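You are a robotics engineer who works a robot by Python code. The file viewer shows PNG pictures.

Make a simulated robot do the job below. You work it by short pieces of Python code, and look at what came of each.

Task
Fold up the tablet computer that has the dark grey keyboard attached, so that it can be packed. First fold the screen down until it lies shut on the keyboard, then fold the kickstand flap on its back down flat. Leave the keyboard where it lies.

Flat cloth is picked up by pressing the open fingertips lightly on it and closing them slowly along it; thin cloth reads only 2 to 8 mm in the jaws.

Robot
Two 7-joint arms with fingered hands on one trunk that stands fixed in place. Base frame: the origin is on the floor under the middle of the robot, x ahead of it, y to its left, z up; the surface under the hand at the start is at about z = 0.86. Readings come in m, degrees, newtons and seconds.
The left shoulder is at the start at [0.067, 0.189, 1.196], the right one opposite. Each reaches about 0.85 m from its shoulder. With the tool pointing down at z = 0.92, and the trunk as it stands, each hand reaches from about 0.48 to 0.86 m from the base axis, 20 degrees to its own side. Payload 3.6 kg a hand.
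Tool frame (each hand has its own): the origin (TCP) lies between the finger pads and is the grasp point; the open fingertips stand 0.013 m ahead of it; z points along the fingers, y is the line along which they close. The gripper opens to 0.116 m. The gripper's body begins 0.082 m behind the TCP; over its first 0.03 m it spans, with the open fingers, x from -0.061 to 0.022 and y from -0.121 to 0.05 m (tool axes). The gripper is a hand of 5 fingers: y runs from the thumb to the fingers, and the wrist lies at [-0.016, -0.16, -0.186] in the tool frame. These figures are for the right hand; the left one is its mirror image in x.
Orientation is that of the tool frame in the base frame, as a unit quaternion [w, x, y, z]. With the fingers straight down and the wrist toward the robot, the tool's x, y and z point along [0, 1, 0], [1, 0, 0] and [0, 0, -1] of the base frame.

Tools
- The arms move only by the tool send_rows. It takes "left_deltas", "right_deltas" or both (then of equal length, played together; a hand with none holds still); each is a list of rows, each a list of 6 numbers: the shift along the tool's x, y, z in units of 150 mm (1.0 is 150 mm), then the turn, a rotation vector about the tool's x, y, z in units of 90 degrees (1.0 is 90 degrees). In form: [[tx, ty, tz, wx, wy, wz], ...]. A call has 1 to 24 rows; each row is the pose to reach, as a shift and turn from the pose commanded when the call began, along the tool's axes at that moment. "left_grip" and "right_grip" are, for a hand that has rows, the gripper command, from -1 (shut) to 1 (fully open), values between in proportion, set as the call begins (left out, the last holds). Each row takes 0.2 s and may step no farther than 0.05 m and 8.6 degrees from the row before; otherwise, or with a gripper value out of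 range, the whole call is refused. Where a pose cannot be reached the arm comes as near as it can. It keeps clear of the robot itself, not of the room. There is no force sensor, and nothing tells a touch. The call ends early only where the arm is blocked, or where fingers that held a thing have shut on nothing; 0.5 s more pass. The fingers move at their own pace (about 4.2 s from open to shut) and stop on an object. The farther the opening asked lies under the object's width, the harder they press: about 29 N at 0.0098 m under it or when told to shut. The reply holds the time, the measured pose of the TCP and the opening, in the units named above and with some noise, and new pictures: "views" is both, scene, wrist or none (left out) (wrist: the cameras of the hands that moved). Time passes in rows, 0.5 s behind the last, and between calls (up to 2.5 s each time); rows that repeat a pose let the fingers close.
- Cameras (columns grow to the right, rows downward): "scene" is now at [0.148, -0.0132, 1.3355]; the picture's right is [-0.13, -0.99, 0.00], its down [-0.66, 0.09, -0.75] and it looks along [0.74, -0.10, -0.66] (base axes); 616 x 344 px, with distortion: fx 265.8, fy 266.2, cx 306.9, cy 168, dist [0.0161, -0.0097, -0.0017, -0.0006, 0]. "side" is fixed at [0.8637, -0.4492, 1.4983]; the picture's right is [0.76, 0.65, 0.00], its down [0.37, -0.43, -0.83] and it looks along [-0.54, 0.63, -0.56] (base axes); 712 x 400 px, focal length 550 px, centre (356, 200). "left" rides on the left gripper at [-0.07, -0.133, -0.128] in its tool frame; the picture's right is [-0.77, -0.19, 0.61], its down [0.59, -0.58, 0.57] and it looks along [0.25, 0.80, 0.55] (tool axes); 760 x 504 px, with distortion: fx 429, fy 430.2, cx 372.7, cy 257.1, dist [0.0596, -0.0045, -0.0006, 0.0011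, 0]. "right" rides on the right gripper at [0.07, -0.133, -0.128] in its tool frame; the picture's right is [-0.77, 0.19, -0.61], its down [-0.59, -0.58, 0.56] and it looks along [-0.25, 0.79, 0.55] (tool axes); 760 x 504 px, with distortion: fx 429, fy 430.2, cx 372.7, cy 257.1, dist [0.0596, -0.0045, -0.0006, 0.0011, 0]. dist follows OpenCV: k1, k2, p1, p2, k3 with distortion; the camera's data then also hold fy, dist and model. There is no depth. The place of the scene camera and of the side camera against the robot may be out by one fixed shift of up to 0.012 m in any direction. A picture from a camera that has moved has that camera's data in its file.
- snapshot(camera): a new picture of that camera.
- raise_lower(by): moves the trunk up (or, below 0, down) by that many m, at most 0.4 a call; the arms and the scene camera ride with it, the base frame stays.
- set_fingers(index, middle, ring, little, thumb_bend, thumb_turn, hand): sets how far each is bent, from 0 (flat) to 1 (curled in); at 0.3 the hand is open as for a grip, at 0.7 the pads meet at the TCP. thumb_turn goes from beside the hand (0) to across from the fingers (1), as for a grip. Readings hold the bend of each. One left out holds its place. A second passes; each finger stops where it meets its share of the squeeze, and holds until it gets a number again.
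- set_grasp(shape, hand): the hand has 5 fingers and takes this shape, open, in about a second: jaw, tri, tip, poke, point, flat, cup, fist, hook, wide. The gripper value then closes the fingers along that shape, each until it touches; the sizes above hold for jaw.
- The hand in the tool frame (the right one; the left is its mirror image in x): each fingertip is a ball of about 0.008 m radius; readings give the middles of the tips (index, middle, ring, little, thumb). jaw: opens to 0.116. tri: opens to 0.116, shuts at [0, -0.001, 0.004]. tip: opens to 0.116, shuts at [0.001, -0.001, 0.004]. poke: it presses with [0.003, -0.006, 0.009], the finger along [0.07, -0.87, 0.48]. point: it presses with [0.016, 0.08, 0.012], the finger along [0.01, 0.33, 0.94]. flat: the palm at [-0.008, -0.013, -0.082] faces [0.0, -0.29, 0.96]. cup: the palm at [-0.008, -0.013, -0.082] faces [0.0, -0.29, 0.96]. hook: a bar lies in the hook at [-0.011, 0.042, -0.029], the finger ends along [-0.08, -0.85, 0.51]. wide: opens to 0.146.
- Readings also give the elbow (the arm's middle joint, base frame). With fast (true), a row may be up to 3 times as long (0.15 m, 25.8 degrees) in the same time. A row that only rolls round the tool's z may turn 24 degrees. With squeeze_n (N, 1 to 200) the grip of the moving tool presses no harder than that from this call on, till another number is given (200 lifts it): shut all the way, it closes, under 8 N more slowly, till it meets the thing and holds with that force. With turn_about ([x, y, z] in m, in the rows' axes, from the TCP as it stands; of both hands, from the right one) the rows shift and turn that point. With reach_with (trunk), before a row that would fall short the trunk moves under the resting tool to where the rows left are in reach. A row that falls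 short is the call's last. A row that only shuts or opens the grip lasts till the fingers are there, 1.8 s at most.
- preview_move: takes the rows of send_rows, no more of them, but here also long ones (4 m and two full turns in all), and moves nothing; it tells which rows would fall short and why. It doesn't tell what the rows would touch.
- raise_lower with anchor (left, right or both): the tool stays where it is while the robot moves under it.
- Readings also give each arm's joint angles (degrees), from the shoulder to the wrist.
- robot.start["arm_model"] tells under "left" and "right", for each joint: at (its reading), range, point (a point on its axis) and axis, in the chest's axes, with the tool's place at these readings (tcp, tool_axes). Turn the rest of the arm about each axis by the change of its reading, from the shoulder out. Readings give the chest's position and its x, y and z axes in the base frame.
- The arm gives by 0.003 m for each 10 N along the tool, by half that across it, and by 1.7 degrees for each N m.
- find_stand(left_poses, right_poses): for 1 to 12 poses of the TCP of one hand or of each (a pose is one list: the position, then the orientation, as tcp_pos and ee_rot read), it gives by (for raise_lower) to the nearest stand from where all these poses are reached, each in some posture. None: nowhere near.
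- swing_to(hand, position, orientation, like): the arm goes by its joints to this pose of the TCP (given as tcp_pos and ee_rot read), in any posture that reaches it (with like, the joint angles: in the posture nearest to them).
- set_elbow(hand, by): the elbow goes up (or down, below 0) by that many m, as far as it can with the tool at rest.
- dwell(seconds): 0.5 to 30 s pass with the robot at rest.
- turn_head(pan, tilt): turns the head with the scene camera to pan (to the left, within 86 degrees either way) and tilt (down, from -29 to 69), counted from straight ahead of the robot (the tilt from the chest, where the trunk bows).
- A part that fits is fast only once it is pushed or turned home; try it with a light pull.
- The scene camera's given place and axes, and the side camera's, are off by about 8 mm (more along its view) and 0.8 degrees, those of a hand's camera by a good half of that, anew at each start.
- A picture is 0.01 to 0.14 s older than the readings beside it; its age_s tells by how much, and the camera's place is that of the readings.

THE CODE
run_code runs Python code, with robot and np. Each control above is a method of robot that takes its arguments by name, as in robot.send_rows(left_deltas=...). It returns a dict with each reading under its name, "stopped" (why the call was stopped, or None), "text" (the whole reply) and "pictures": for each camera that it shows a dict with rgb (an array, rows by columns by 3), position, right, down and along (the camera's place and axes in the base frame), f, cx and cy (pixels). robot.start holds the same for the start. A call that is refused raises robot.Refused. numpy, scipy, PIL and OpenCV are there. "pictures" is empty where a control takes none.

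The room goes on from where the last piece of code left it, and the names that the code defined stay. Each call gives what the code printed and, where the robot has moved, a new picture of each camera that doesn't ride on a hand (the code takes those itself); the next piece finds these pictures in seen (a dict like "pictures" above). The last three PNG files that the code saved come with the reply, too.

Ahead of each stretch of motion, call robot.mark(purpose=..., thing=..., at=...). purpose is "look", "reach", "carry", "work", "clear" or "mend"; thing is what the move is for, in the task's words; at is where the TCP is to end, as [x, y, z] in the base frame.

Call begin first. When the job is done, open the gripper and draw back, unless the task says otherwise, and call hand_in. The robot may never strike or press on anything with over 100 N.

Request:
begin()

```text
The code runs in /workdir/runs/start0.
time: 0.0
left_tcp_pos: [0.4619, 0.1907, 1.1929]
left_ee_rot: [-0.001, 0.707, 0.707, 0.0]
left_opening: 0.1159
left_shape: jaw
left_bend: [0.3, 0.3, 0.3, 0.3, 0.3, 0.98]
left_fingertips: [[-0.0087, 0.0669, 0.0049], [0.01, 0.0672, 0.0042], [0.0291, 0.0662, -0.0005], [0.0445, 0.0661, -0.0196], [0.0001, -0.0672, 0.0042]]
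left_joint angles: [66.7, 64.1, -8.1, 132.1, 68.6, -114.9, 59.4]
left_elbow: [0.2755, 0.422, 1.1855]
right_tcp_pos: [0.4919, -0.216, 1.1851]
right_ee_rot: [0.0, 0.707, 0.707, 0.001]
right_opening: 0.1158
right_shape: jaw
right_bend: [0.3, 0.3, 0.3, 0.3, 0.3, 0.98]
right_fingertips: [[0.0094, 0.0659, 0.0055], [-0.01, 0.067, 0.0047], [-0.0284, 0.0662, -0.001], [-0.0441, 0.0656, -0.0191], [-0.0003, -0.0677, 0.004]]
right_joint angles: [62.2, 67.9, -8.7, 126.5, 66.2, -106.6, 52.4]
right_elbow: [0.258, -0.4382, 1.1839]
trunk travel left (down, up): [-0.38, 0.382]
chest position: [0.0284, -0.0005, 1.1873]
chest axes: [[0.9957, -0.0002, -0.0929], [0.0002, 1.0, 0.0], [0.0929, 0.0, 0.9957]]
head pan, tilt: [-7.5, 41.3]
at 0 s; pictures: scene, side
```

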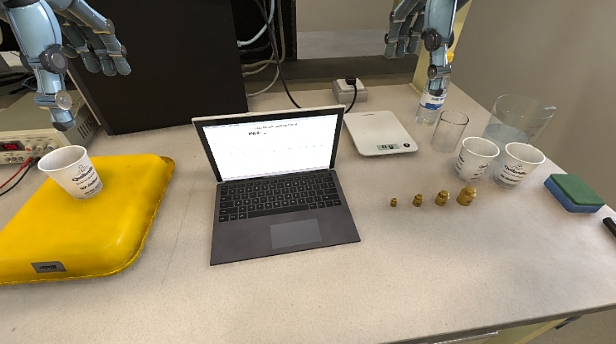

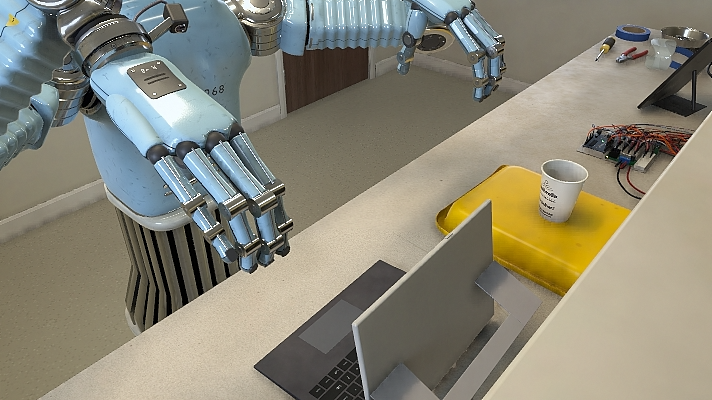

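```python
from PIL import Image
import cv2, json
S=robot.start
print(S.keys())
for k,v in S['pictures'].items():
    print(k,{a:b for a,b in v.items() if a!='rgb'})
print(json.dumps(S['arm_model'],default=lambda o:np.array(o).tolist()))
def save(p,name,box=None,s=3):
    im=Image.fromarray(p['rgb'] if isinstance(p,dict) else p)
    if box: im=im.crop(box)
    im=im.resize((int(im.width*s),int(im.height*s)),Image.BICUBIC); im.save(name)
save(S['pictures']['scene'],'a.png',(160,70,400,290),5)
save(S['pictures']['side'],'b.png',(230,180,590,400),4)
```

```text
dict_keys(['stopped', 'text', 'time', 'left_tcp_pos', 'left_ee_rot', 'left_opening', 'left_shape', 'left_bend', 'left_fingertips', 'left_joint angles', 'left_elbow', 'right_tcp_pos', 'right_ee_rot', 'right_opening', 'right_shape', 'right_bend', 'right_fingertips', 'right_joint angles', 'right_elbow', 'trunk travel left (down, up)', 'chest position', 'chest axes', 'head pan, tilt', 'pictures', 'arm_model'])
scene {'position': array([ 0.148 , -0.0132,  1.3355]), 'right': array([-0.1308, -0.9914,  0.    ]), 'down': array([-0.655 ,  0.0864, -0.7507]), 'along': array([ 0.7442, -0.0982, -0.6607]), 'f': 265.8, 'cx': 306.9, 'cy': 168.0, 'fy': 266.2, 'dist': array([ 0.0161, -0.0097, -0.0017, -0.0006,  0.    ]), 'model': 'radial', 'age_s': 0.02}
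right {'position': array([ 0.3595, -0.1461,  1.3128]), 'right': array([ 0.1873, -0.7683,  0.612 ]), 'down': array([-0.576 , -0.5905, -0.5652]), 'along': array([ 0.7958, -0.2466, -0.5532]), 'f': 429.0, 'cx': 372.7, 'cy': 257.1, 'fy': 430.2, 'dist': array([ 0.0596, -0.0045, -0.0006,  0.0011,  0.    ]), 'model': 'radial', 'age_s': 0.035}
left {'position': array([0.3282, 0.121 , 1.3204]), 'right': array([-0.1889, -0.7697, -0.6098]), 'down': array([-0.5778,  0.5893, -0.5647]), 'along': array([ 0.7941,  0.2457, -0.556 ]), 'f': 429.0, 'cx': 372.7, 'cy': 257.1, 'fy': 430.2, 'dist': array([ 0.0596, -0.0045, -0.0006,  0.0011,  0.    ]), 'model': 'radial', 'age_s': 0.046}
side {'position': array([ 0.8637, -0.4492,  1.4983]), 'right': array([0.7582, 0.652 , 0.    ]), 'down': array([ 0.3665, -0.4262, -0.8271]), 'along': array([-0.5393,  0.6271, -0.5621]), 'f': 549.5, 'cx': 356.0, 'cy': 200.0, 'age_s': 0.085}
{"left": {"at": [66.74, 64.09, -8.13, 132.11, 68.56, -114.92, 59.36], "range": [[-66.0, 170.0], [-23.0, 147.0], [-147.0, 147.0], [2.0, 144.0], [-164.0, 164.0], [-115.0, 115.0], [-172.0, 172.0]], "point": [[0.0196, 0.1246, 0.0001], [0.0381, 0.189, 0.0117], [0.0968, 0.2618, 0.0078], [0.2481, 0.4214, 0.022], [0.2656, 0.3595, 0.0942], [0.2537, 0.2067, 0.2162], [0.2978, 0.2067, 0.1833]], "axis": [[0.0001, -0.9553, -0.2955], [0.3946, -0.2715, 0.8778], [-0.6278, -0.7773, 0.0418], [0.6084, -0.5235, -0.5965], [0.0608, 0.7801, -0.6227], [-0.5141, -0.5103, -0.6895], [-0.8016, -0.0003, 0.5979]], "slides": [false, false, false, false, false, false, false], "tcp": [0.4302, 0.1905, 0.0453], "tool_axes": [[-0.0007, 1.0, -0.0004], [0.9958, 0.0007, 0.092], [0.092, -0.0003, -0.9958]]}, "right": {"at": [62.23, 67.91, -8.67, 126.48, 66.21, -106.58, 52.43], "range": [[-66.0, 170.0], [-23.0, 147.0], [-147.0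, 147.0], [2.0, 144.0], [-164.0, 164.0], [-115.0, 115.0], [-172.0, 172.0]], "point": [[0.0196, -0.1246, 0.0001], [0.0374, -0.1894, 0.0104], [0.0898, -0.2668, 0.0054], [0.2286, -0.4376, 0.0159], [0.2626, -0.3812, 0.0867], [0.2861, -0.2324, 0.2118], [0.3302, -0.2324, 0.1789]], "axis": [[-0.0001, -0.9553, 0.2955], [-0.4656, -0.2615, -0.8455], [0.5602, -0.8266, -0.0529], [-0.607, -0.4531, 0.6528], [0.1201, 0.7598, 0.639], [0.4739, -0.6095, 0.6356], [0.8018, 0.0003, -0.5976]], "slides": [false, false, false, false, false, false, false], "tcp": [0.4628, -0.2161, 0.0411], "tool_axes": [[-0.0004, 1.0, -0.0001], [0.9957, 0.0004, 0.0924], [0.0924, 0.0, -0.9957]]}}
at 0 s; pictures: a.png, b.png
```

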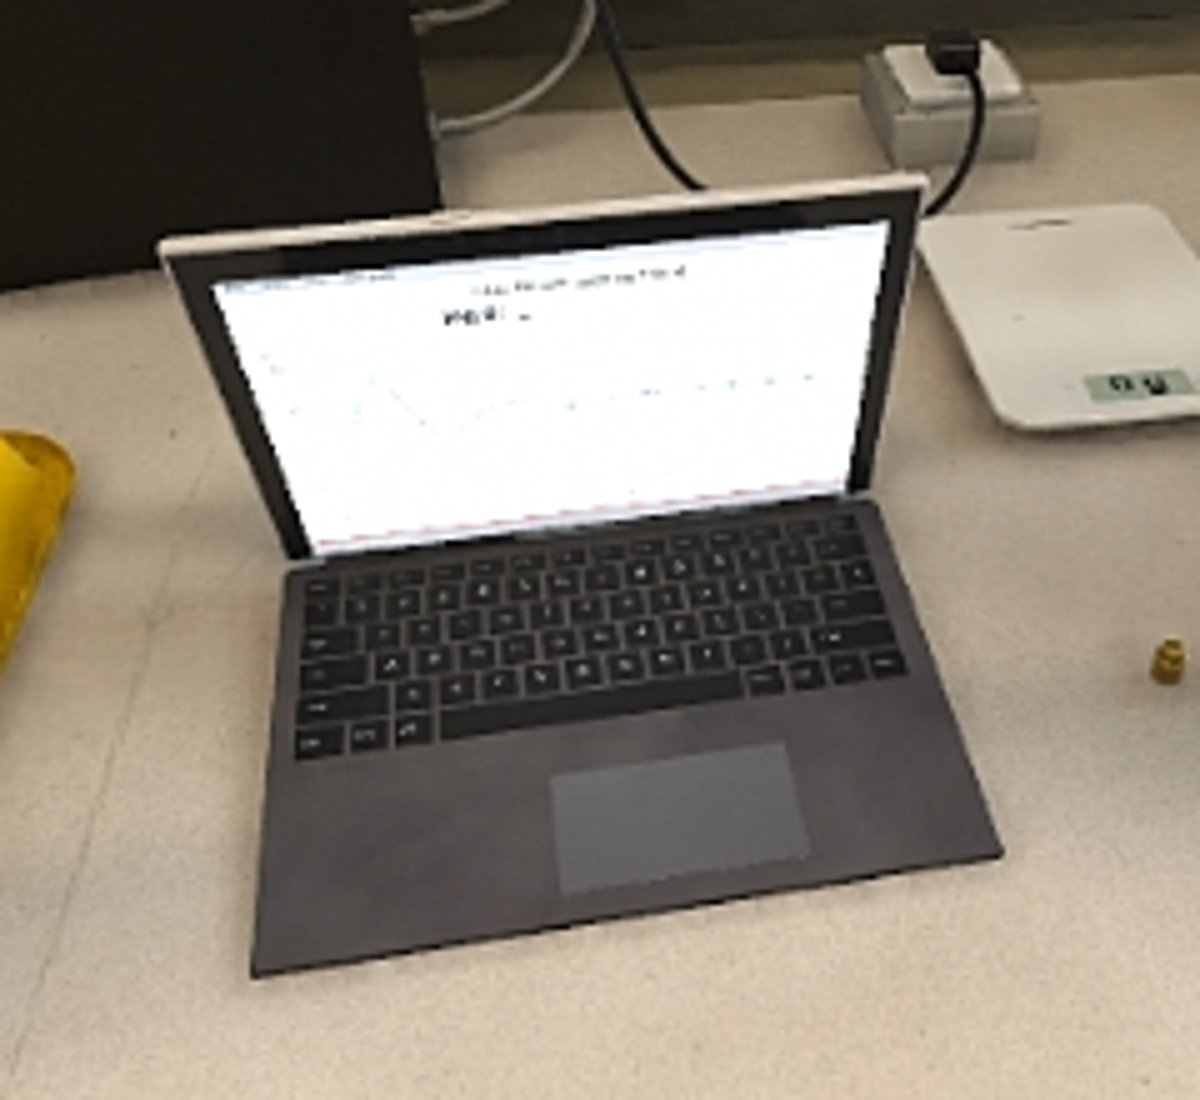

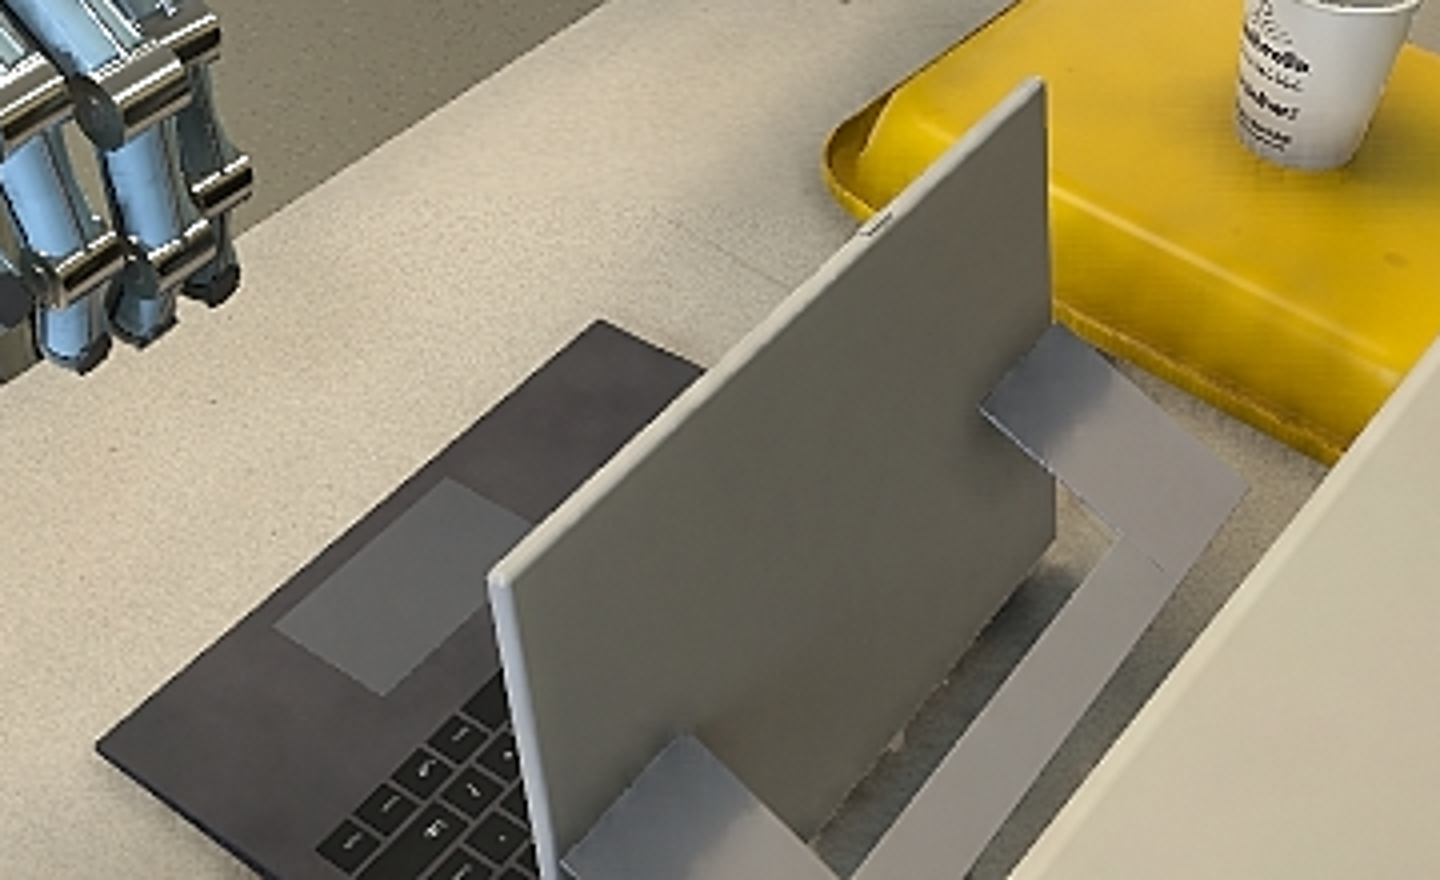

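```python
save(S['pictures']['left'],'a.png',None,2)
save(S['pictures']['right'],'b.png',None,2)
save(S['pictures']['scene'],'c.png',None,2.5)
```

```text
at 0 s; pictures: a.png, b.png, c.png
```

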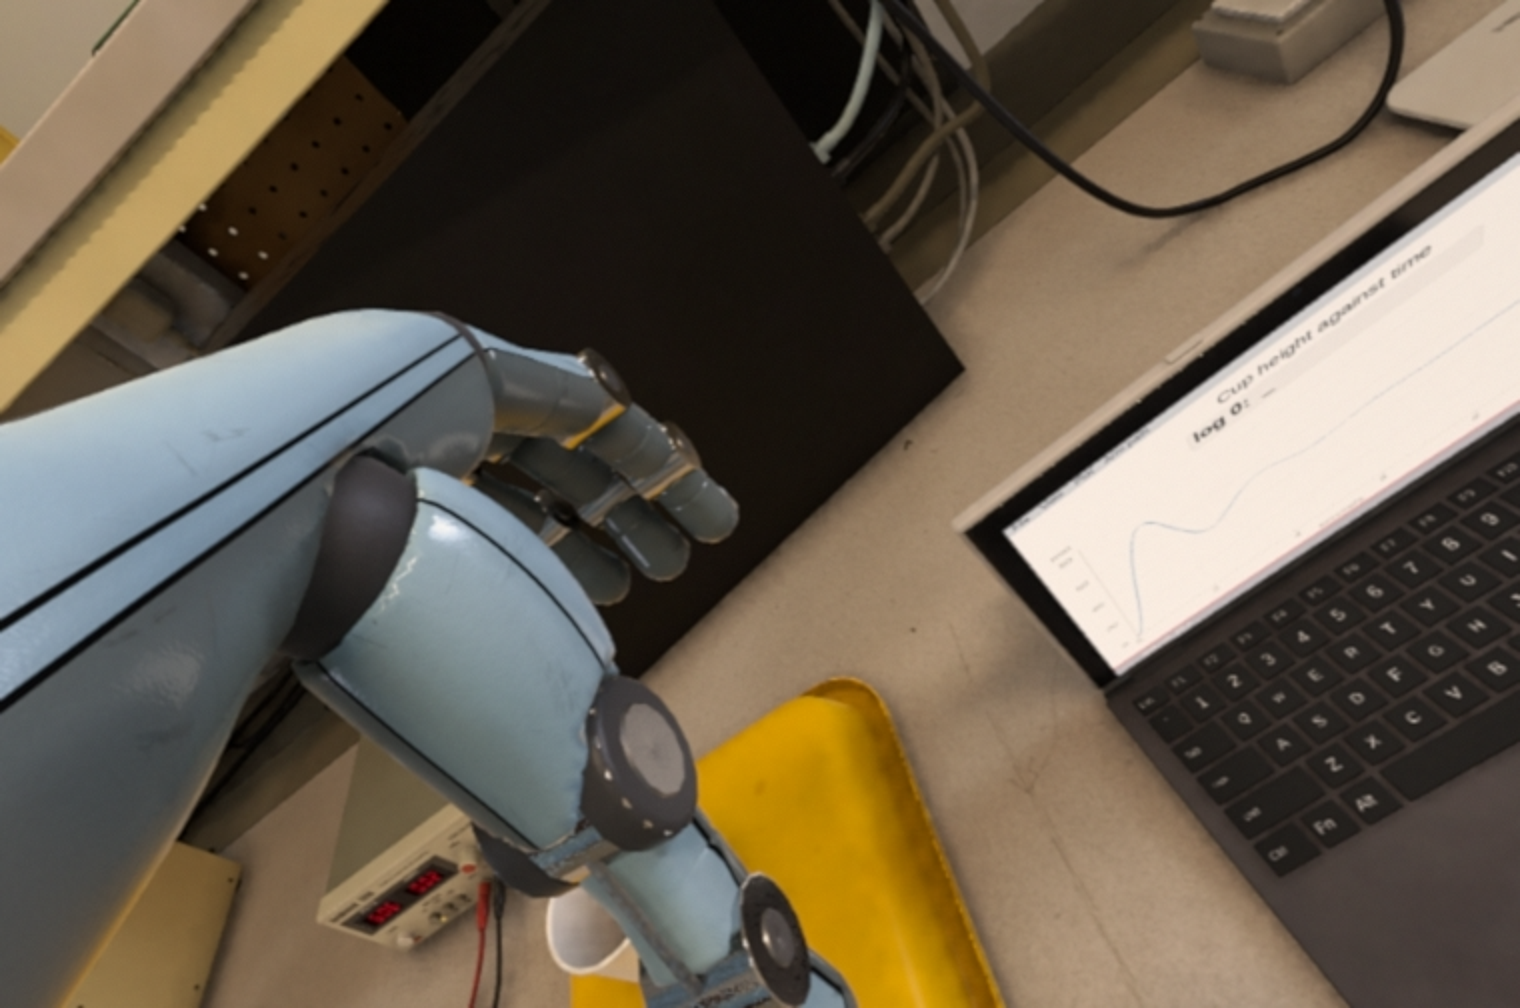

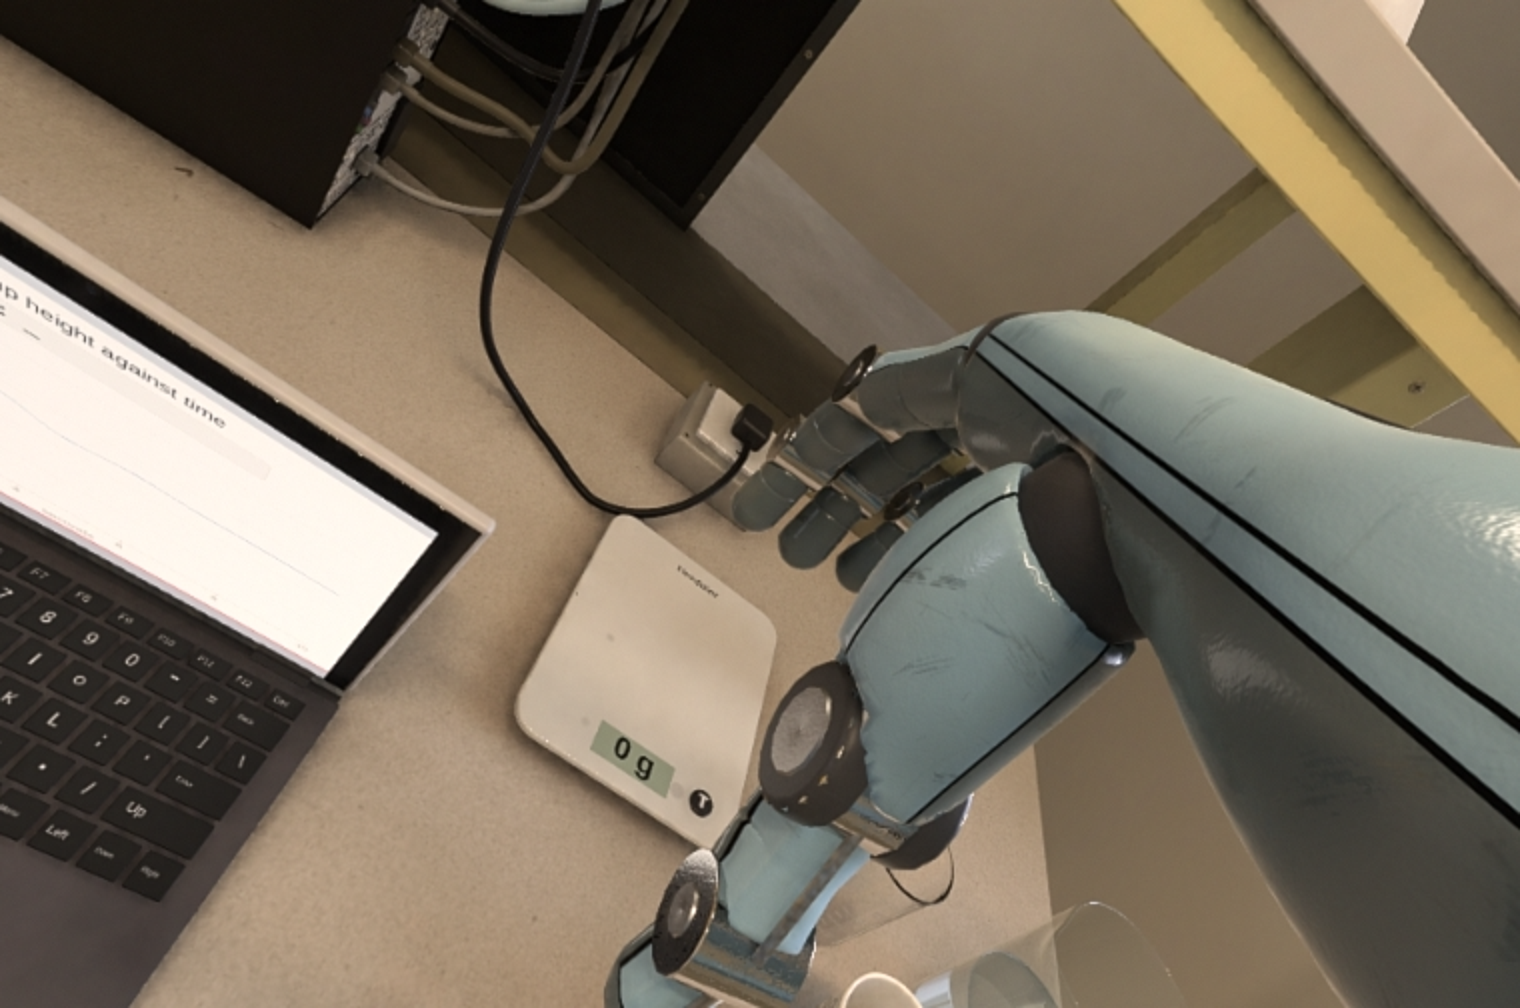

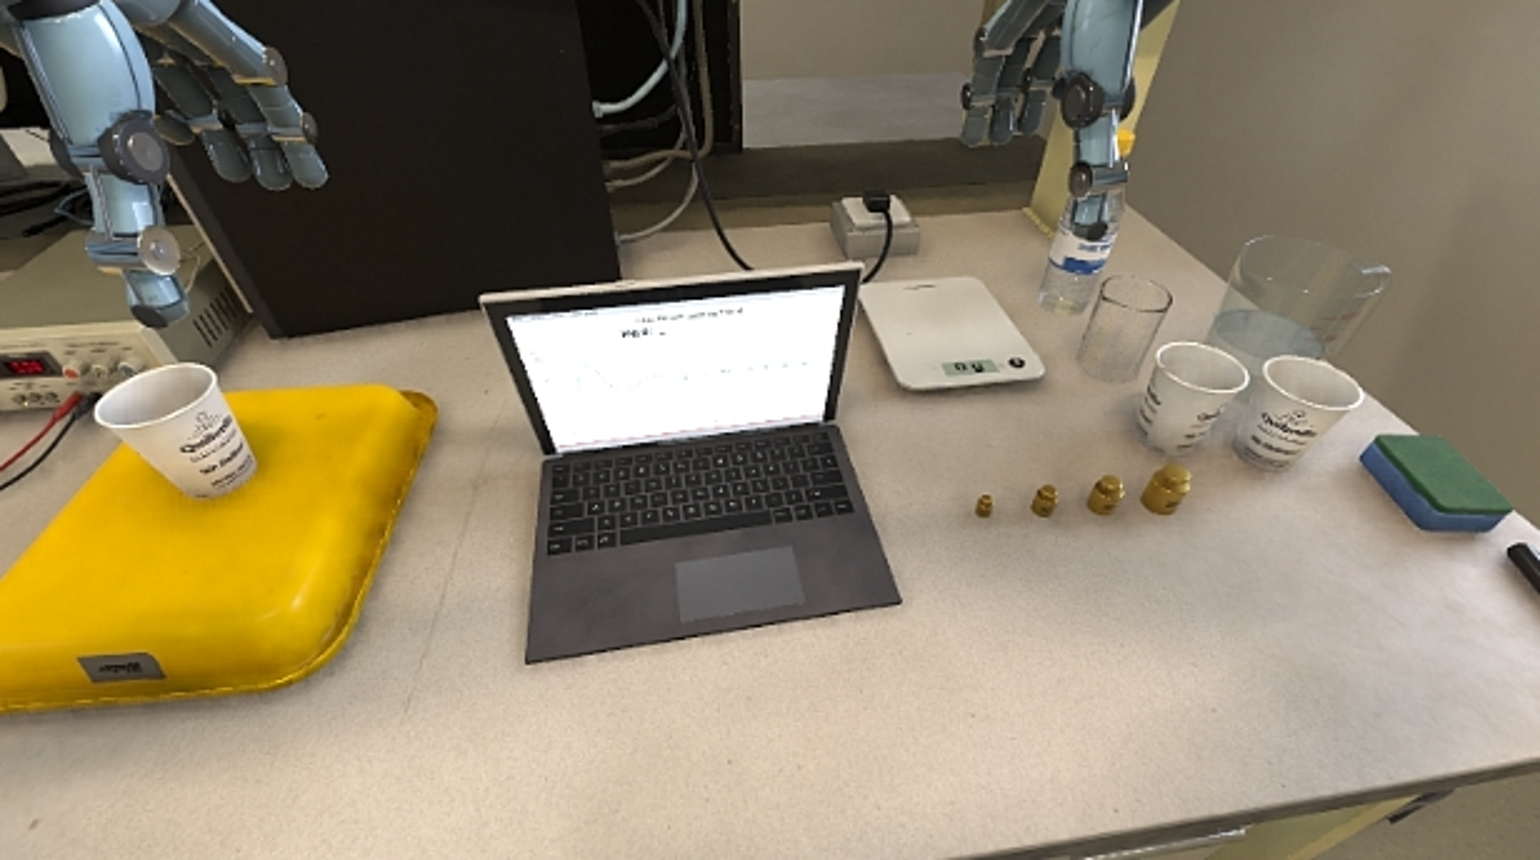

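```python
from scipy.spatial.transform import Rotation as Rot
def Kd(p):
    K=np.array([[p['f'],0,p['cx']],[0,p.get('fy',p['f']),p['cy']],[0,0,1.]])
    return K,np.array(p.get('dist',np.zeros(5)),float)
def ray(p,uv):
    K,d=Kd(p)
    x,y=cv2.undistortPoints(np.array([[uv]],float),K,d)[0,0]
    v=x*np.array(p['right'])+y*np.array(p['down'])+np.array(p['along'])
    return np.array(p['position']),v/np.linalg.norm(v)
def proj(p,X):
    X=np.atleast_2d(X)-p['position']
    C=np.stack([X@p['right'],X@p['down'],X@p['along']],1)
    K,d=Kd(p)
    return cv2.projectPoints(C,np.zeros(3),np.zeros(3),K,d)[0][:,0]
def tri(obs):
    A=np.zeros((3,3));b=np.zeros(3);rs=[]
    for p,uv in obs:
        o,v=ray(p,uv);M=np.eye(3)-np.outer(v,v);A+=M;b+=M@o;rs.append((o,M))
    X=np.linalg.solve(A,b)
    return X,[round(float(np.linalg.norm(M@(X-o))),4) for o,M in rs]
def onz(p,uv,z):
    o,v=ray(p,uv);return o+v*(z-o[2])/v[2]
P=S['pictures'];sc,sd,lc,rc=P['scene'],P['side'],P['left'],P['right']
A=lambda x,y:(160+x/5-.5,70+y/5-.5)
B=lambda x,y:(230+x/4-.5,180+y/4-.5)
H=lambda x,y:(x/2-.5,y/2-.5)
np.set_printoptions(precision=4,suppress=True)
print('TL',tri([(sc,A(160,245)),(sd,B(1038,80)),(lc,H(956,524))]))
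print('TR',tri([(sc,A(925,178)),(sd,B(498,577)),(rc,H(494,526))]))
print('FL',tri([(sc,A(252,975)),(sd,B(600,320))]))
print('FR',tri([(sc,A(1003,853)),(sd,B(97,747))]))
print('BL',tri([(sc,A(286,572)),(lc,H(1107,703))]))
print('BR',tri([(sc,A(876,500)),(rc,H(340,703))]))
for n,uv in dict(FL=A(252,975),FR=A(1003,853),BL=A(286,572),BR=A(876,500)).items(): print(n,onz(sc,uv,.865))
for n,uv in dict(FL=B(600,320),FR=B(97,747),foot=B(1250,487),sb=B(1055,540)).items(): print(n,onz(sd,uv,.865))
print(onz(lc,H(1107,703),.865),onz(rc,H(340,703),.865))
```

```text
TL (array([0.5941, 0.1421, 1.0756]), [0.0066, 0.0013, 0.0071])
TR (array([ 0.6036, -0.1517,  1.0772]), [0.0078, 0.0014, 0.0083])
FL (array([0.4195, 0.1303, 0.8787]), [0.0005, 0.0005])
FR (array([ 0.4315, -0.1597,  0.8798]), [0.0029, 0.0029])
BL (array([0.5956, 0.139 , 0.9081]), [0.0075, 0.0075])
BR (array([ 0.6093, -0.1471,  0.9089]), [0.0063, 0.0063])
FL [0.4279 0.135  0.865 ]
FR [ 0.4424 -0.162   0.865 ]
BL [0.6476 0.1486 0.865 ]
BR [ 0.6623 -0.1557  0.865 ]
FL [0.4097 0.1425 0.865 ]
FR [ 0.4197 -0.1554  0.865 ]
foot [0.673  0.2326 0.865 ]
sb [0.6278 0.1554 0.865 ]
[0.6176 0.1473 0.865 ] [ 0.6317 -0.153   0.865 ]
at 0 s; pictures: none, as the robot has not moved
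```

```python
from PIL import ImageDraw
def Rq(q): return Rot.from_quat([q[1],q[2],q[3],q[0]]).as_matrix()
def tips(r,h): return np.array(r[h+'_tcp_pos'])+np.array(r[h+'_fingertips'])@Rq(r[h+'_ee_rot']).T
def show(p,name,box=None,s=3,pts=None,lines=None):
    im=Image.fromarray(p['rgb']); box=box or (0,0,im.width,im.height)
    im=im.crop(box); im=im.resize((int(im.width*s),int(im.height*s)),Image.BICUBIC)
    d=ImageDraw.Draw(im)
    f=lambda uv:((uv[0]+.5-box[0])*s,(uv[1]+.5-box[1])*s)
    if pts is not None:
        for uv in proj(p,np.array(pts)):
            x,y=f(uv); d.ellipse((x-3,y-3,x+3,y+3),outline='red')
    if lines is not None:
        for L in lines:
            d.line([f(uv) for uv in proj(p,np.array(L))],fill='lime')
    im.save(name)
T=np.vstack([tips(S,'left'),tips(S,'right')])
show(sc,'a.png',(0,0,616,170),3,T)
show(sd,'b.png',(150,0,560,300),4,T)
show(lc,'c.png',(460,0,760,504),3,T)
```

```text
at 0 s; pictures: a.png, b.png, c.png
```

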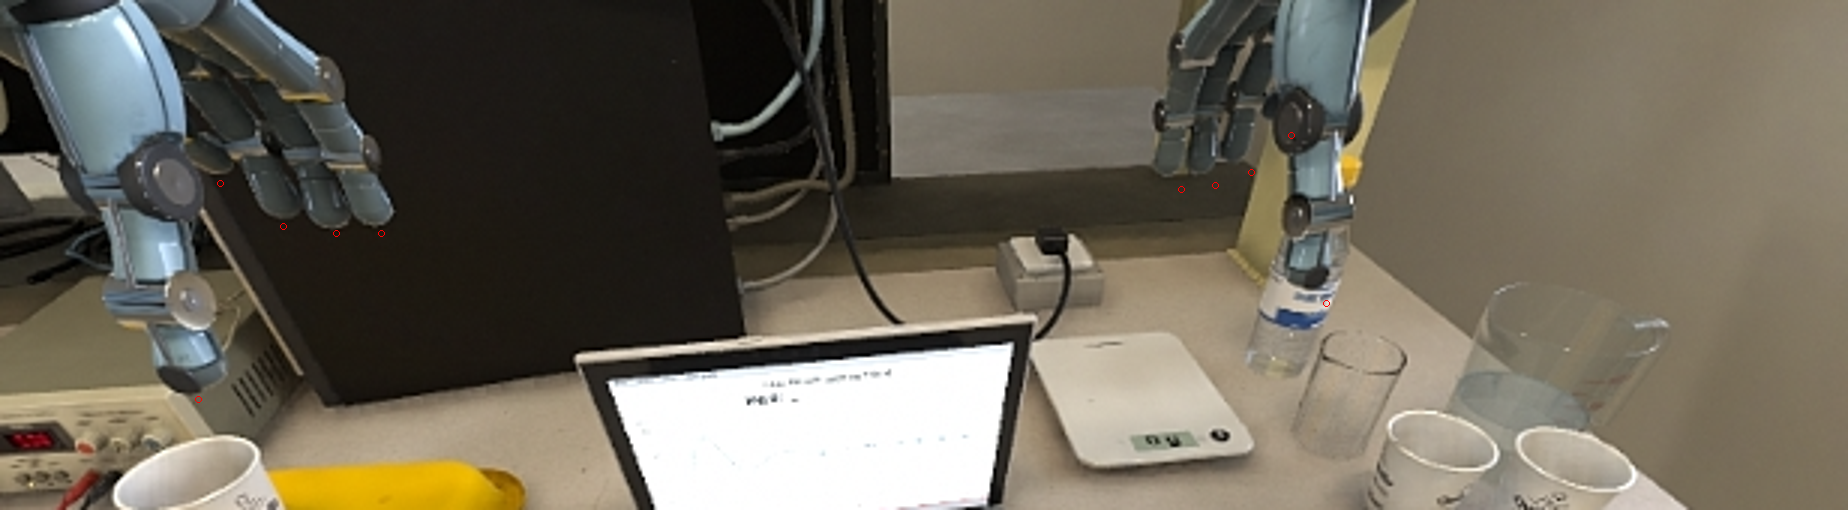

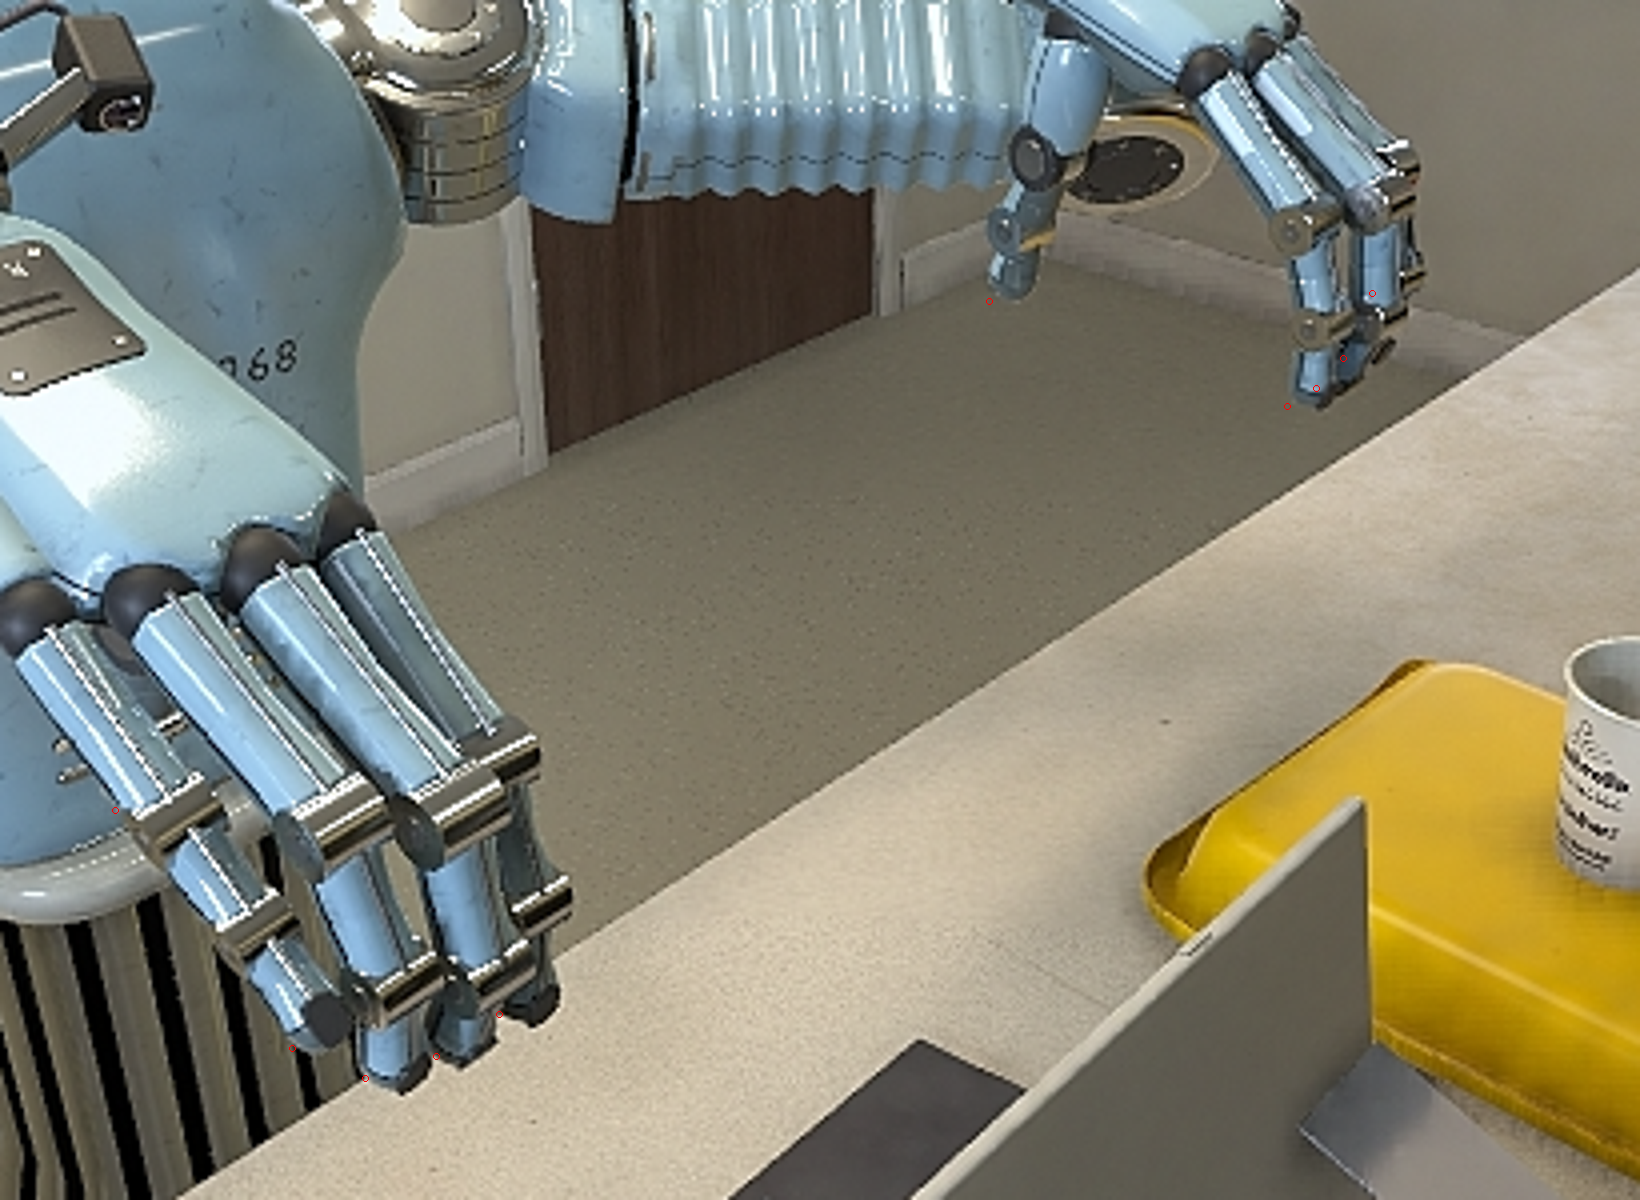

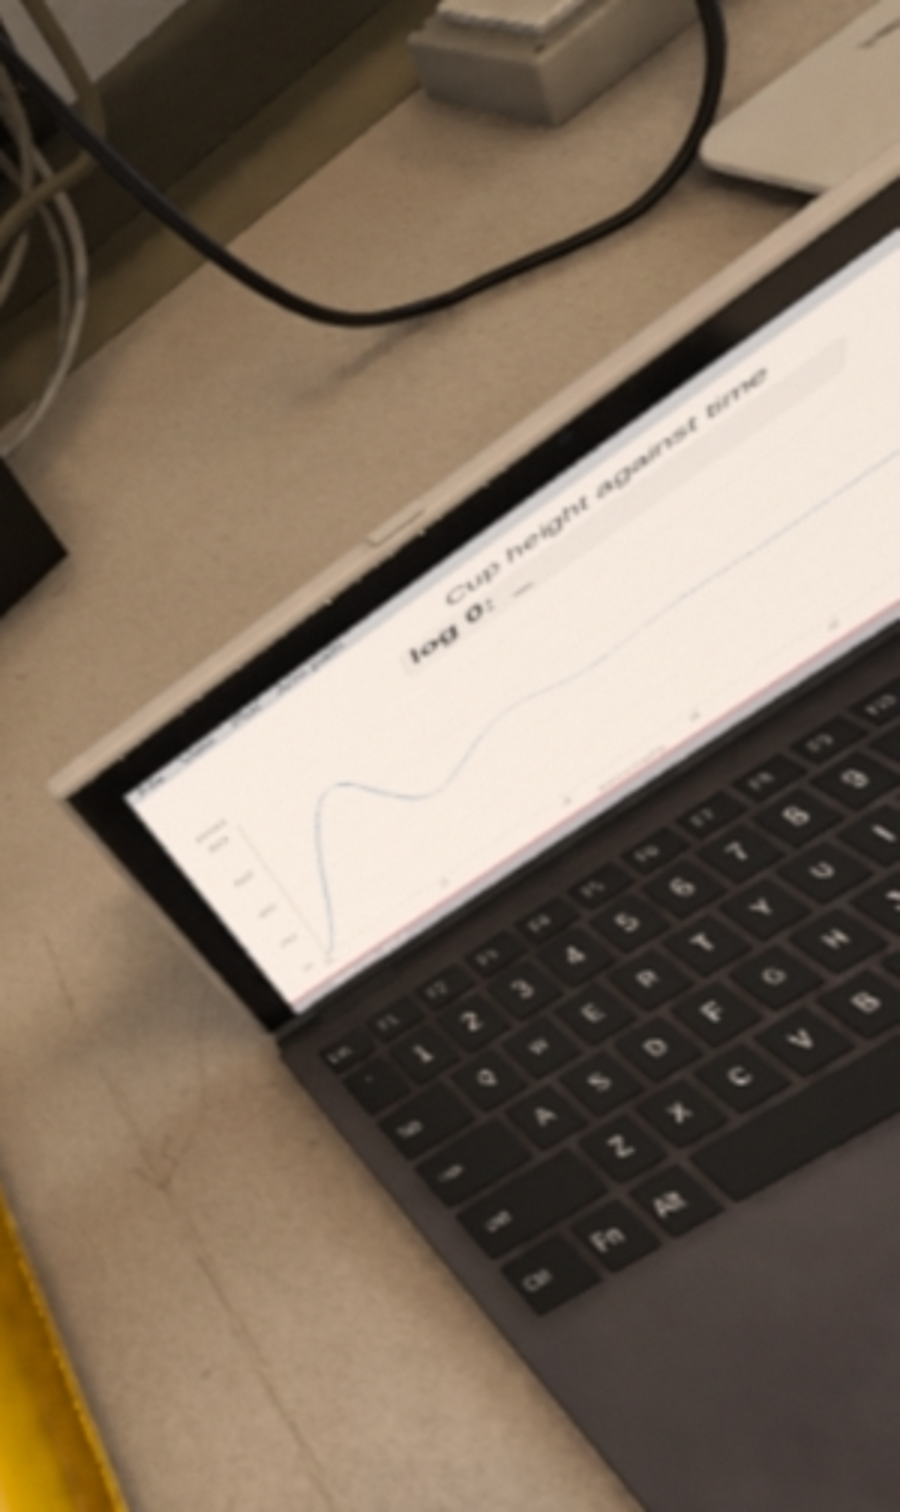

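```python
show(lc,'a.png',(200,130,500,400),4,T)
show(rc,'b.png',(220,130,520,430),4,T)
show(rc,'c.png',(0,60,300,504),3,T)
```

```text
at 0 s; pictures: a.png, b.png, c.png
```

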